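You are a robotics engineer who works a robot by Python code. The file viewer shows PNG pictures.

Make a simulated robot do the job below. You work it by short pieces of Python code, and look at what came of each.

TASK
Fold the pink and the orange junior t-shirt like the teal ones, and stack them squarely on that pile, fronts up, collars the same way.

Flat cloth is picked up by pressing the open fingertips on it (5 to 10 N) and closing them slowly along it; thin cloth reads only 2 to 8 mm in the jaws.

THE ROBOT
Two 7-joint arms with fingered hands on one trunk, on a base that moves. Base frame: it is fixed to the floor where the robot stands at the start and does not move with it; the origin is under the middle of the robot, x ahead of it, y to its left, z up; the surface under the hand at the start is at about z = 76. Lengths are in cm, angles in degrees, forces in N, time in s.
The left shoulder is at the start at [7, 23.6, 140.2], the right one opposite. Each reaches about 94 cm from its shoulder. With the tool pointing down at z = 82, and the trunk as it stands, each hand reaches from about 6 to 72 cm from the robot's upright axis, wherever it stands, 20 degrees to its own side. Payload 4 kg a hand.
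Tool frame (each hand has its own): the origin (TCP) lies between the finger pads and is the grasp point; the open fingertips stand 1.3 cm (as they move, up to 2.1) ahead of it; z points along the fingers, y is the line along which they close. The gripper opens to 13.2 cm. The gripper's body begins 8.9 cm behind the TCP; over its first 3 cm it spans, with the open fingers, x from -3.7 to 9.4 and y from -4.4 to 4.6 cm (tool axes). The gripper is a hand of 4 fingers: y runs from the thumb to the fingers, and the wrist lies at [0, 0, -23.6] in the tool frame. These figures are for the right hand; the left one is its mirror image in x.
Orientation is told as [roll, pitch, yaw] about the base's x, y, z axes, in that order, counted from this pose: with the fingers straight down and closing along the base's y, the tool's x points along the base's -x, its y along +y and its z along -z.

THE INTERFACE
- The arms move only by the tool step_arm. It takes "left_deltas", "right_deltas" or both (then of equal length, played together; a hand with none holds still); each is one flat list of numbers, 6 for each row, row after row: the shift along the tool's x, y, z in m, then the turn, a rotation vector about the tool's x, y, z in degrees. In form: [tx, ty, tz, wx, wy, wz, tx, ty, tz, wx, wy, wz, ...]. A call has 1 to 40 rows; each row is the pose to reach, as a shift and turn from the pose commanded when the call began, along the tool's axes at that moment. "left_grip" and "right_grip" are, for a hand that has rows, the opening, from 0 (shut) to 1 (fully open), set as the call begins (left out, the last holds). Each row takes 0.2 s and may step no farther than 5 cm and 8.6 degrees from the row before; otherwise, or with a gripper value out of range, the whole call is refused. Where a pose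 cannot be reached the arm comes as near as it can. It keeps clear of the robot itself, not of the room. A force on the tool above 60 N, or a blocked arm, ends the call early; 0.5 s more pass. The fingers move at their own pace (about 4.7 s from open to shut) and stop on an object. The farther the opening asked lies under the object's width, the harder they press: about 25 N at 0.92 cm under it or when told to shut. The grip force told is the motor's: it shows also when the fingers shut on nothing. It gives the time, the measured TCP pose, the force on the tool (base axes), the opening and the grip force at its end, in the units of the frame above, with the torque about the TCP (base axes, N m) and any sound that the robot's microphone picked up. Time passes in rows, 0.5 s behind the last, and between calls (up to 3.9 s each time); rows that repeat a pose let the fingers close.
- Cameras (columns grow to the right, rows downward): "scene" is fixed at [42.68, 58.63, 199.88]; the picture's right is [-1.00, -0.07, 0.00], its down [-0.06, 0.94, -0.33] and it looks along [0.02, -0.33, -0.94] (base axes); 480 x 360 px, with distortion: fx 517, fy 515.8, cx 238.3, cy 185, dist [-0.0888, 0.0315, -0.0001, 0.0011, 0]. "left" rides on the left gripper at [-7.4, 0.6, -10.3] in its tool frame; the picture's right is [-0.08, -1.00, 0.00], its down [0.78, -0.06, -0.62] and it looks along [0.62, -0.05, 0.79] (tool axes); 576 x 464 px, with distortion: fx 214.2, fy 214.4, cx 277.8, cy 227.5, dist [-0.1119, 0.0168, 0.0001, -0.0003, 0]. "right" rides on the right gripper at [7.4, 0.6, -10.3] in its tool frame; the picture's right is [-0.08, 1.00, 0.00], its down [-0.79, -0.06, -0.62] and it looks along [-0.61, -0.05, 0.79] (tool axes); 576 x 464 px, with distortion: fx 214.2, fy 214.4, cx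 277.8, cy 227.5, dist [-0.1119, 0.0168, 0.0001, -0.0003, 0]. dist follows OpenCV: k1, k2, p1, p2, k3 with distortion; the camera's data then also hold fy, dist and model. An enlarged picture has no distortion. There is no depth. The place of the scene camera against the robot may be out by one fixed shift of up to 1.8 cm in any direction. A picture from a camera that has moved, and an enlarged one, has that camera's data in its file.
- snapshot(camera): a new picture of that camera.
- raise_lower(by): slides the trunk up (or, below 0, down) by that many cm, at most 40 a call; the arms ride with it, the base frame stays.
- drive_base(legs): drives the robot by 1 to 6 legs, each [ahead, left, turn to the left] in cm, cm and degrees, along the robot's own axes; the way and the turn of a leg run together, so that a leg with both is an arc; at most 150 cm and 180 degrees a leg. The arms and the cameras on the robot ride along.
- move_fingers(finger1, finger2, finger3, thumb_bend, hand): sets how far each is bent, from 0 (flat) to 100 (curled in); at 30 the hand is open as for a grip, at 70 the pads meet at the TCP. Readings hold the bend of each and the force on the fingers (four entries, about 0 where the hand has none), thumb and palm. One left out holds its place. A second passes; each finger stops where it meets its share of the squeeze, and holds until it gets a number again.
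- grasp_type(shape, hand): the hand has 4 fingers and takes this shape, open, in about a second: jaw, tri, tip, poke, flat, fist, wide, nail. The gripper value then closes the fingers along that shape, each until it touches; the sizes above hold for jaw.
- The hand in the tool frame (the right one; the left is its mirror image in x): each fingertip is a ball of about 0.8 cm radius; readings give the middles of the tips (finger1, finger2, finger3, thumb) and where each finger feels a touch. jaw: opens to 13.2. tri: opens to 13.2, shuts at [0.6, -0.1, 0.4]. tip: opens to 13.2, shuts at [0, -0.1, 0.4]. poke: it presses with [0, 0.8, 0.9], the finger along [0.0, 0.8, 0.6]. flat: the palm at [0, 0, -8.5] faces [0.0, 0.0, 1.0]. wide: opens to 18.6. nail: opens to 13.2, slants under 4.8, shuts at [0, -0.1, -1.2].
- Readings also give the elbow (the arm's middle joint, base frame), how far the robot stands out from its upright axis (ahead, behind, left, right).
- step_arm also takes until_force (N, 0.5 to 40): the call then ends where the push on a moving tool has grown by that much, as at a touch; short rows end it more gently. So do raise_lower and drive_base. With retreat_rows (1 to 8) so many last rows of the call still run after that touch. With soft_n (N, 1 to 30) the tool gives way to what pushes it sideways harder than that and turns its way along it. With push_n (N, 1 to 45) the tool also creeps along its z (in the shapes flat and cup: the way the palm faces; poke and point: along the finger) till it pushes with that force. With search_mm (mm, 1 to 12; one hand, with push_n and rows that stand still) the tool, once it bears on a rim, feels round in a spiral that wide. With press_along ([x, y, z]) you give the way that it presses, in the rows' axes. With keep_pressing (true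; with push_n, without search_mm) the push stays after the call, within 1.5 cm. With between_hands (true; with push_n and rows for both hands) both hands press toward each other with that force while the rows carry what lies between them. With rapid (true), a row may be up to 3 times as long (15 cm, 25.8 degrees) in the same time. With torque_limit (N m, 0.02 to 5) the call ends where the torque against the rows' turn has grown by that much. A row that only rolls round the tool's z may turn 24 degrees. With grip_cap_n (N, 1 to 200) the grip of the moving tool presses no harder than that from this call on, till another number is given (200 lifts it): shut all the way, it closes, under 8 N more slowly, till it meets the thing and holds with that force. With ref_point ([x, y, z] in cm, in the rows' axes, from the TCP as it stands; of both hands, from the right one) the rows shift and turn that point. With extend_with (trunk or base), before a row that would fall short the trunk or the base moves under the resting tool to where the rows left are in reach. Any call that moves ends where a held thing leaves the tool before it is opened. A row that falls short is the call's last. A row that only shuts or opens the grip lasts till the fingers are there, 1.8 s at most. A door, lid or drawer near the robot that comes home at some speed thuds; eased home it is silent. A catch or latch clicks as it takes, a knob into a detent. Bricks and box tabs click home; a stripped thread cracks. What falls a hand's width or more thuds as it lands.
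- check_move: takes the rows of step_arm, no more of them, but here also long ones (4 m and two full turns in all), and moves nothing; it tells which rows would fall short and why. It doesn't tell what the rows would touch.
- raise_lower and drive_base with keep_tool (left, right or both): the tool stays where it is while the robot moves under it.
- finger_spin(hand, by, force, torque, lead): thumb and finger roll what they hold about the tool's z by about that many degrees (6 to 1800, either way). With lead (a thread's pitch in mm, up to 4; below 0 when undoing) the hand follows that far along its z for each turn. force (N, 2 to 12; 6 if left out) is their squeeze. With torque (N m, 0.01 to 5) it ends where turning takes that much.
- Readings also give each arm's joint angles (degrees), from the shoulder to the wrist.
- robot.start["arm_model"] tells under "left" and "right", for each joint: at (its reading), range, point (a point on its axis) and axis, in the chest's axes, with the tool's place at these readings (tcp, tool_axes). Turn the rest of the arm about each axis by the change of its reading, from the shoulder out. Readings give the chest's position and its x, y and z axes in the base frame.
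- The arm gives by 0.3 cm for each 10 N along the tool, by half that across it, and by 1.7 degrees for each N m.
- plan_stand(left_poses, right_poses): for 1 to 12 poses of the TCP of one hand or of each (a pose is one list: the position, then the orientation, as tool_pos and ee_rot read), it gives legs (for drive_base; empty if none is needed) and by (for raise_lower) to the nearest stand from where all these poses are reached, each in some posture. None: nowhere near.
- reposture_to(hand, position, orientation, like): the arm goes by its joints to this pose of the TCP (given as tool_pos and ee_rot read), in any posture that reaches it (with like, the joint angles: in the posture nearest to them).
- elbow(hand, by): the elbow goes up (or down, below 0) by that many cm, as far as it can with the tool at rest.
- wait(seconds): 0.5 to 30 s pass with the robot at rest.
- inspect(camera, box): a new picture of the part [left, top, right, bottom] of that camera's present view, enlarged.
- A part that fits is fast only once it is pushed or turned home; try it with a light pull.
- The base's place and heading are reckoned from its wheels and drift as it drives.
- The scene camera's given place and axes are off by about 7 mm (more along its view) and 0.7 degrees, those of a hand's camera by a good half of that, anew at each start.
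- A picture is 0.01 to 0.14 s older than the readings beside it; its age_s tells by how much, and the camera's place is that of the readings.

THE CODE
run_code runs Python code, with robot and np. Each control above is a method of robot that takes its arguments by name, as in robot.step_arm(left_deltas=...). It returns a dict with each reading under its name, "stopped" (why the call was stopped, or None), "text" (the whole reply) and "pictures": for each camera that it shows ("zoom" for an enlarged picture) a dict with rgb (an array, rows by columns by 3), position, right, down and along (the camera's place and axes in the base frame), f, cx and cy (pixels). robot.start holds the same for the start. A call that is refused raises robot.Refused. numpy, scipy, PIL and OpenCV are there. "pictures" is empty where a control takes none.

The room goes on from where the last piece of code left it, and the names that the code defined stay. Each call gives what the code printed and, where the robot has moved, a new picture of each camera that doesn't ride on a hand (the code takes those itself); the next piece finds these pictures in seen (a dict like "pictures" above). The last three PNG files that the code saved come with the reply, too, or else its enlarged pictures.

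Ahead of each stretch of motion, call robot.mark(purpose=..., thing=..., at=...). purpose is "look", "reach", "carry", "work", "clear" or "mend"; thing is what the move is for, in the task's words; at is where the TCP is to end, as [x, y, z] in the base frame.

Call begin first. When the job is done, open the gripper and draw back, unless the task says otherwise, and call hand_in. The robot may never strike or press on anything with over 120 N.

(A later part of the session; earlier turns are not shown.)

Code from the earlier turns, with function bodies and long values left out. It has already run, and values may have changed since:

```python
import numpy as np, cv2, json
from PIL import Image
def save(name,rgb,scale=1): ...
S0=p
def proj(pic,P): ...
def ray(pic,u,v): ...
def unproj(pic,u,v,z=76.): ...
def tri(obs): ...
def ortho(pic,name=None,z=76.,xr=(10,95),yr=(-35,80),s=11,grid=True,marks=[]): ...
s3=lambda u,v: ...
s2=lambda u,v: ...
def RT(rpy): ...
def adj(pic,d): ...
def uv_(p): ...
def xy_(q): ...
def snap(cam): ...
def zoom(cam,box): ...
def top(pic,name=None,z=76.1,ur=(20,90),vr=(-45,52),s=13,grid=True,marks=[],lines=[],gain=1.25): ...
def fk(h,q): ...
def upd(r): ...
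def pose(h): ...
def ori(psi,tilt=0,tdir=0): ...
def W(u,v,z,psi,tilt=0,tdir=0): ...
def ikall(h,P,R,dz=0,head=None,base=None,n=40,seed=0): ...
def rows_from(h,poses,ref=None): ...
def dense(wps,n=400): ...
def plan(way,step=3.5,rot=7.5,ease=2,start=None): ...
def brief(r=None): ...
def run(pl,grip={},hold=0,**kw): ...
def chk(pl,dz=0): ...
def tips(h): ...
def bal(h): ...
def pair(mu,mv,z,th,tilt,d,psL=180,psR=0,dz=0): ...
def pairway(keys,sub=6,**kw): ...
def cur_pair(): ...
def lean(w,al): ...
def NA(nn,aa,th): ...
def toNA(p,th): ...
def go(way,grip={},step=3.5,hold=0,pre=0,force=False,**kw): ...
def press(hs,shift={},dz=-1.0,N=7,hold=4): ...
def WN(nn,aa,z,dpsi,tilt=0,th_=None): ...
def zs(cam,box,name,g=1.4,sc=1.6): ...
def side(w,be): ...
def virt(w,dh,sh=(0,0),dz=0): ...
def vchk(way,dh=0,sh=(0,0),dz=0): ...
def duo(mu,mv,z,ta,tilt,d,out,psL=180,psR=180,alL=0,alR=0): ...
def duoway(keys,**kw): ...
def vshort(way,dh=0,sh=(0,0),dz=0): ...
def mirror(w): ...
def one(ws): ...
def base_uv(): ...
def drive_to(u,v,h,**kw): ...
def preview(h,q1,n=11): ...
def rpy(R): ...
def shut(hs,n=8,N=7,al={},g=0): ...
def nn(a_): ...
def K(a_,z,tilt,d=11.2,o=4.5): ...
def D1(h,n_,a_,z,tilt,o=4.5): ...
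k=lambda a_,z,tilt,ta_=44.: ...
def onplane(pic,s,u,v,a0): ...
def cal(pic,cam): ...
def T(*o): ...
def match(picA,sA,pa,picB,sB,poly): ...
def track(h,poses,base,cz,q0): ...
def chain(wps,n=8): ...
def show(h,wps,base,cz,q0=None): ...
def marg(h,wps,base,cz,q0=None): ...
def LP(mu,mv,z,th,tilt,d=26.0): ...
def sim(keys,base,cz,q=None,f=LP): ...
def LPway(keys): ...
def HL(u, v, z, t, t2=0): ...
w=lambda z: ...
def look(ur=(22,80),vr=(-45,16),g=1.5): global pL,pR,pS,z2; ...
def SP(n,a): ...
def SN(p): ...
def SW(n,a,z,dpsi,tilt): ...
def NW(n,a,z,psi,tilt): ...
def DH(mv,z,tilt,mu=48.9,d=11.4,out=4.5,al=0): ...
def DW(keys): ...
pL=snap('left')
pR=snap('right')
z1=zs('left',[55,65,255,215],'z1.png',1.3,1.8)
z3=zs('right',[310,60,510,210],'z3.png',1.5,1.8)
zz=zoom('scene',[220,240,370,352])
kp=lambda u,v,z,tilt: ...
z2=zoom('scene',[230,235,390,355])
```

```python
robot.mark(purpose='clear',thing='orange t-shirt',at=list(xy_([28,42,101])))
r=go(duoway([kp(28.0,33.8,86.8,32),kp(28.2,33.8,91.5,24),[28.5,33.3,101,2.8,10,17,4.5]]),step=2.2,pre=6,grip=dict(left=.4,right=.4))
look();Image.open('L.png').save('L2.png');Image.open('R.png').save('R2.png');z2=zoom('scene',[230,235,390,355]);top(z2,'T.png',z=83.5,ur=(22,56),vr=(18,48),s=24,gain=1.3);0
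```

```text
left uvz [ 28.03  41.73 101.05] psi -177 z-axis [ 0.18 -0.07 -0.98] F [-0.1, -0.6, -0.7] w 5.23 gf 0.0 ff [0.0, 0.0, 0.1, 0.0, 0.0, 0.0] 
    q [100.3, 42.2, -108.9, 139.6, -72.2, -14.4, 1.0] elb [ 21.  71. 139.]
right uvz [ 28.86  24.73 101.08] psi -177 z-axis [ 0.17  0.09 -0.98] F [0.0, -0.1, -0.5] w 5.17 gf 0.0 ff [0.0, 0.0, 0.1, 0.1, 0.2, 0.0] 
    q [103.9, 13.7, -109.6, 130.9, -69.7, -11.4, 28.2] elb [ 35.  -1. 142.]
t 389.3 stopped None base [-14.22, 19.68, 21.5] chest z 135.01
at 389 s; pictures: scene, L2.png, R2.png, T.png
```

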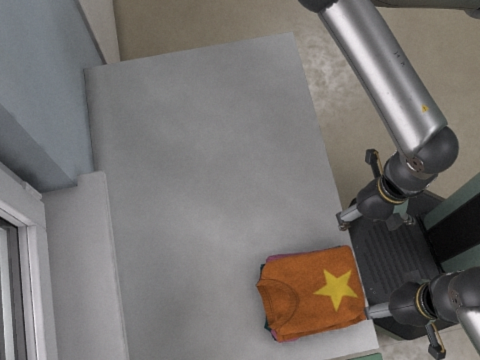

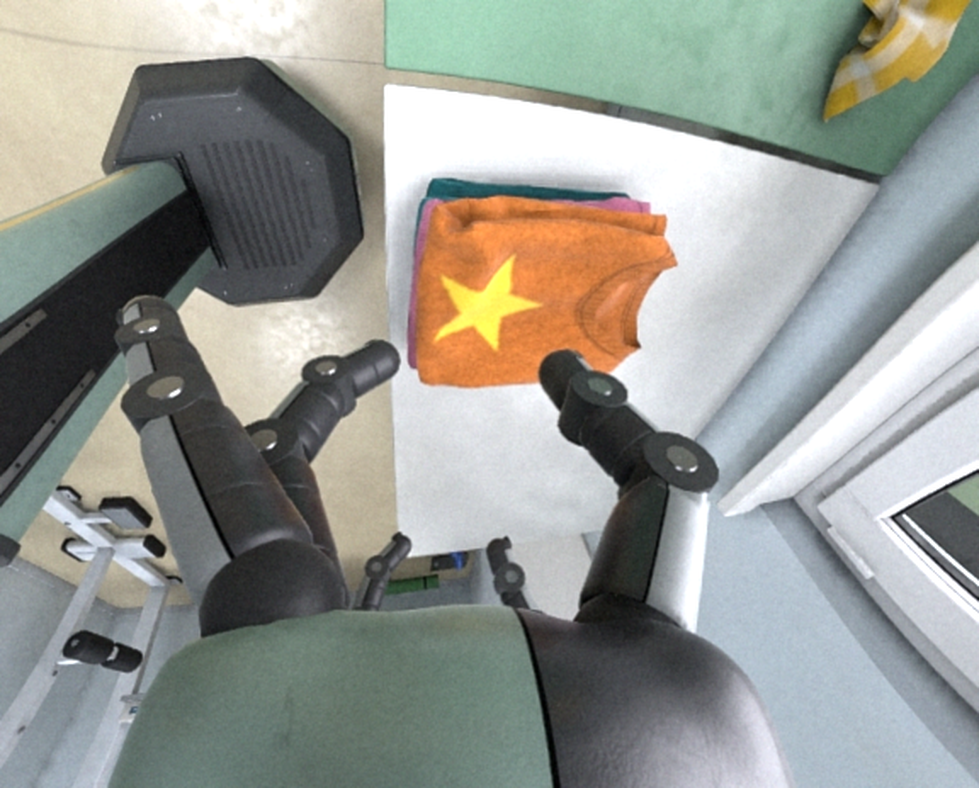

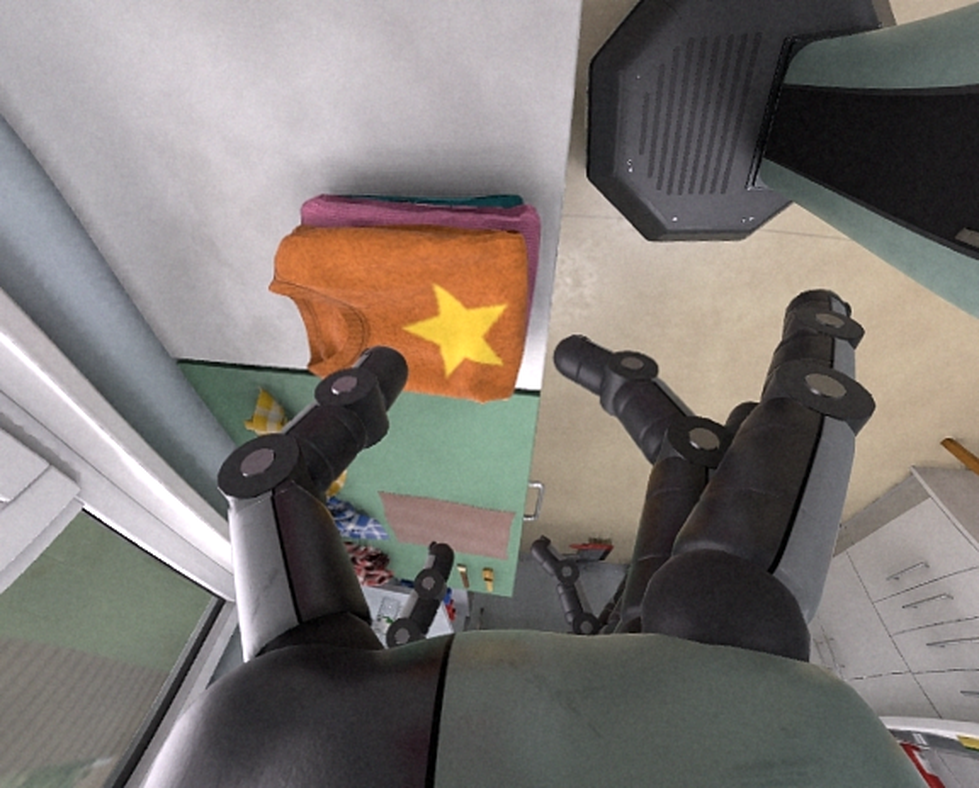

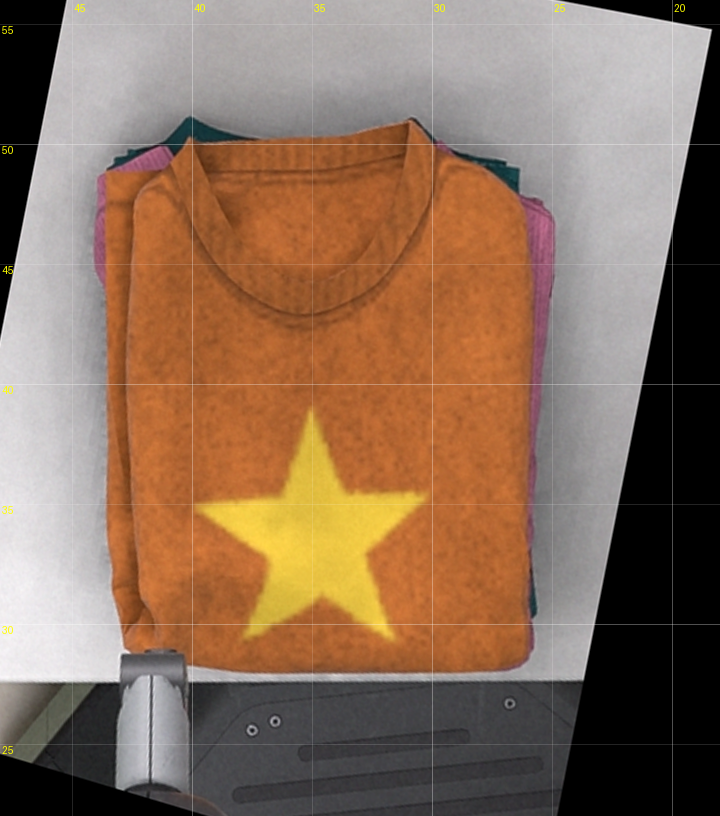

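```python
z1=zs('left',[225,90,415,240],'z1.png',1.2,1.8);z3=zs('right',[145,100,335,250],'z3.png',1.5,1.8)
def star(z):
    im=z['rgb'].astype(float);m=(im[...,1]>im[...,0]*.72)&(im[...,2]<im[...,1]*.62)&(im[...,0]>110)
    n,l,s,c=cv2.connectedComponentsWithStats(m.astype(np.uint8));return c[1+np.argmax(s[1:,4])]
print('star centre',T((z1,1,*star(z1)),(z3,1,*star(z3))))
a=np.clip(S0['rgb']*1.2,0,255).astype(np.uint8);b=np.clip(snap('scene')['rgb']*1.2,0,255).astype(np.uint8);save('cmp.png',np.hstack([a,b]),1.2)
```

```text
star centre (array([33.38, 34.92, 84.4 ]), array([0.05, 0.05]))
at 389 s; pictures: z1.png, z3.png, cmp.png
```

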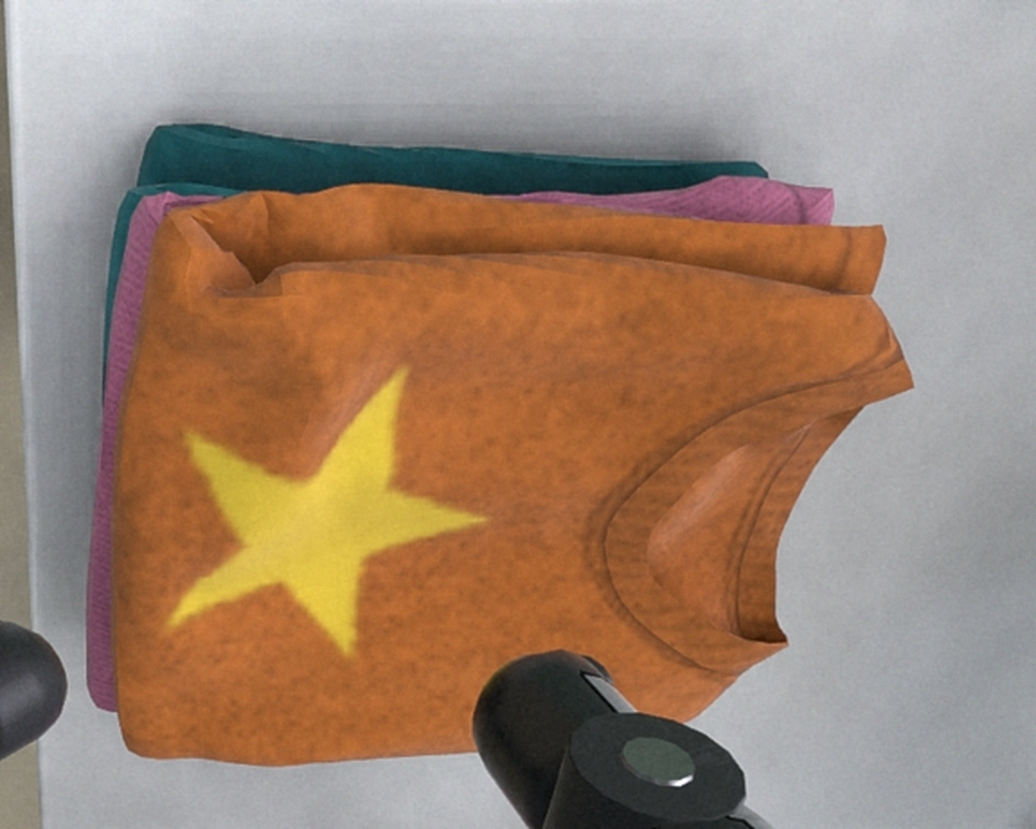

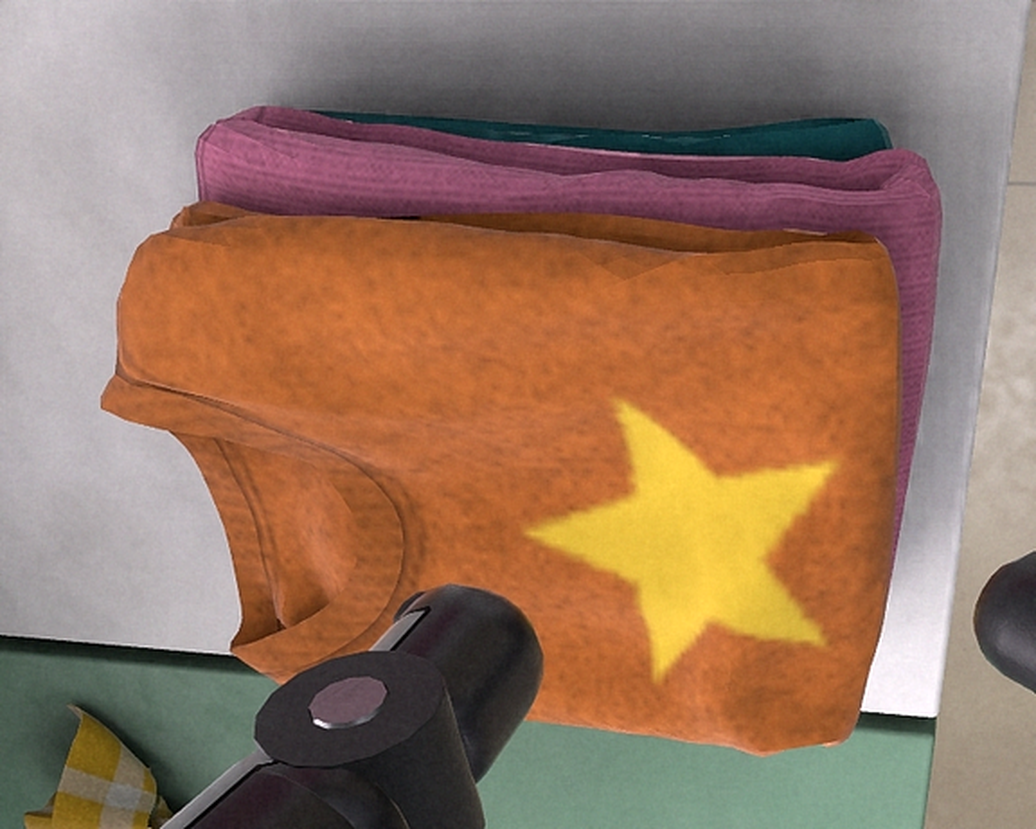

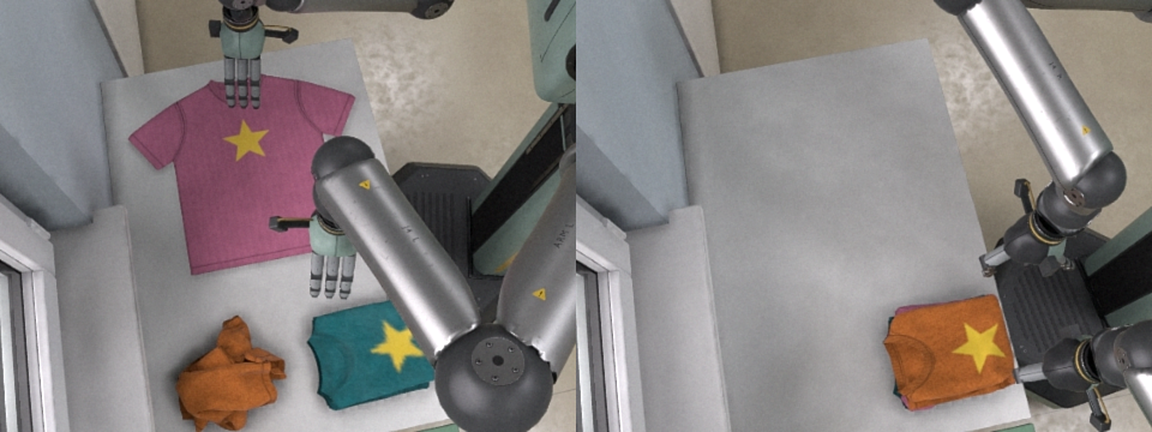

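Request:
hand_in()

```text
Handed in.
```

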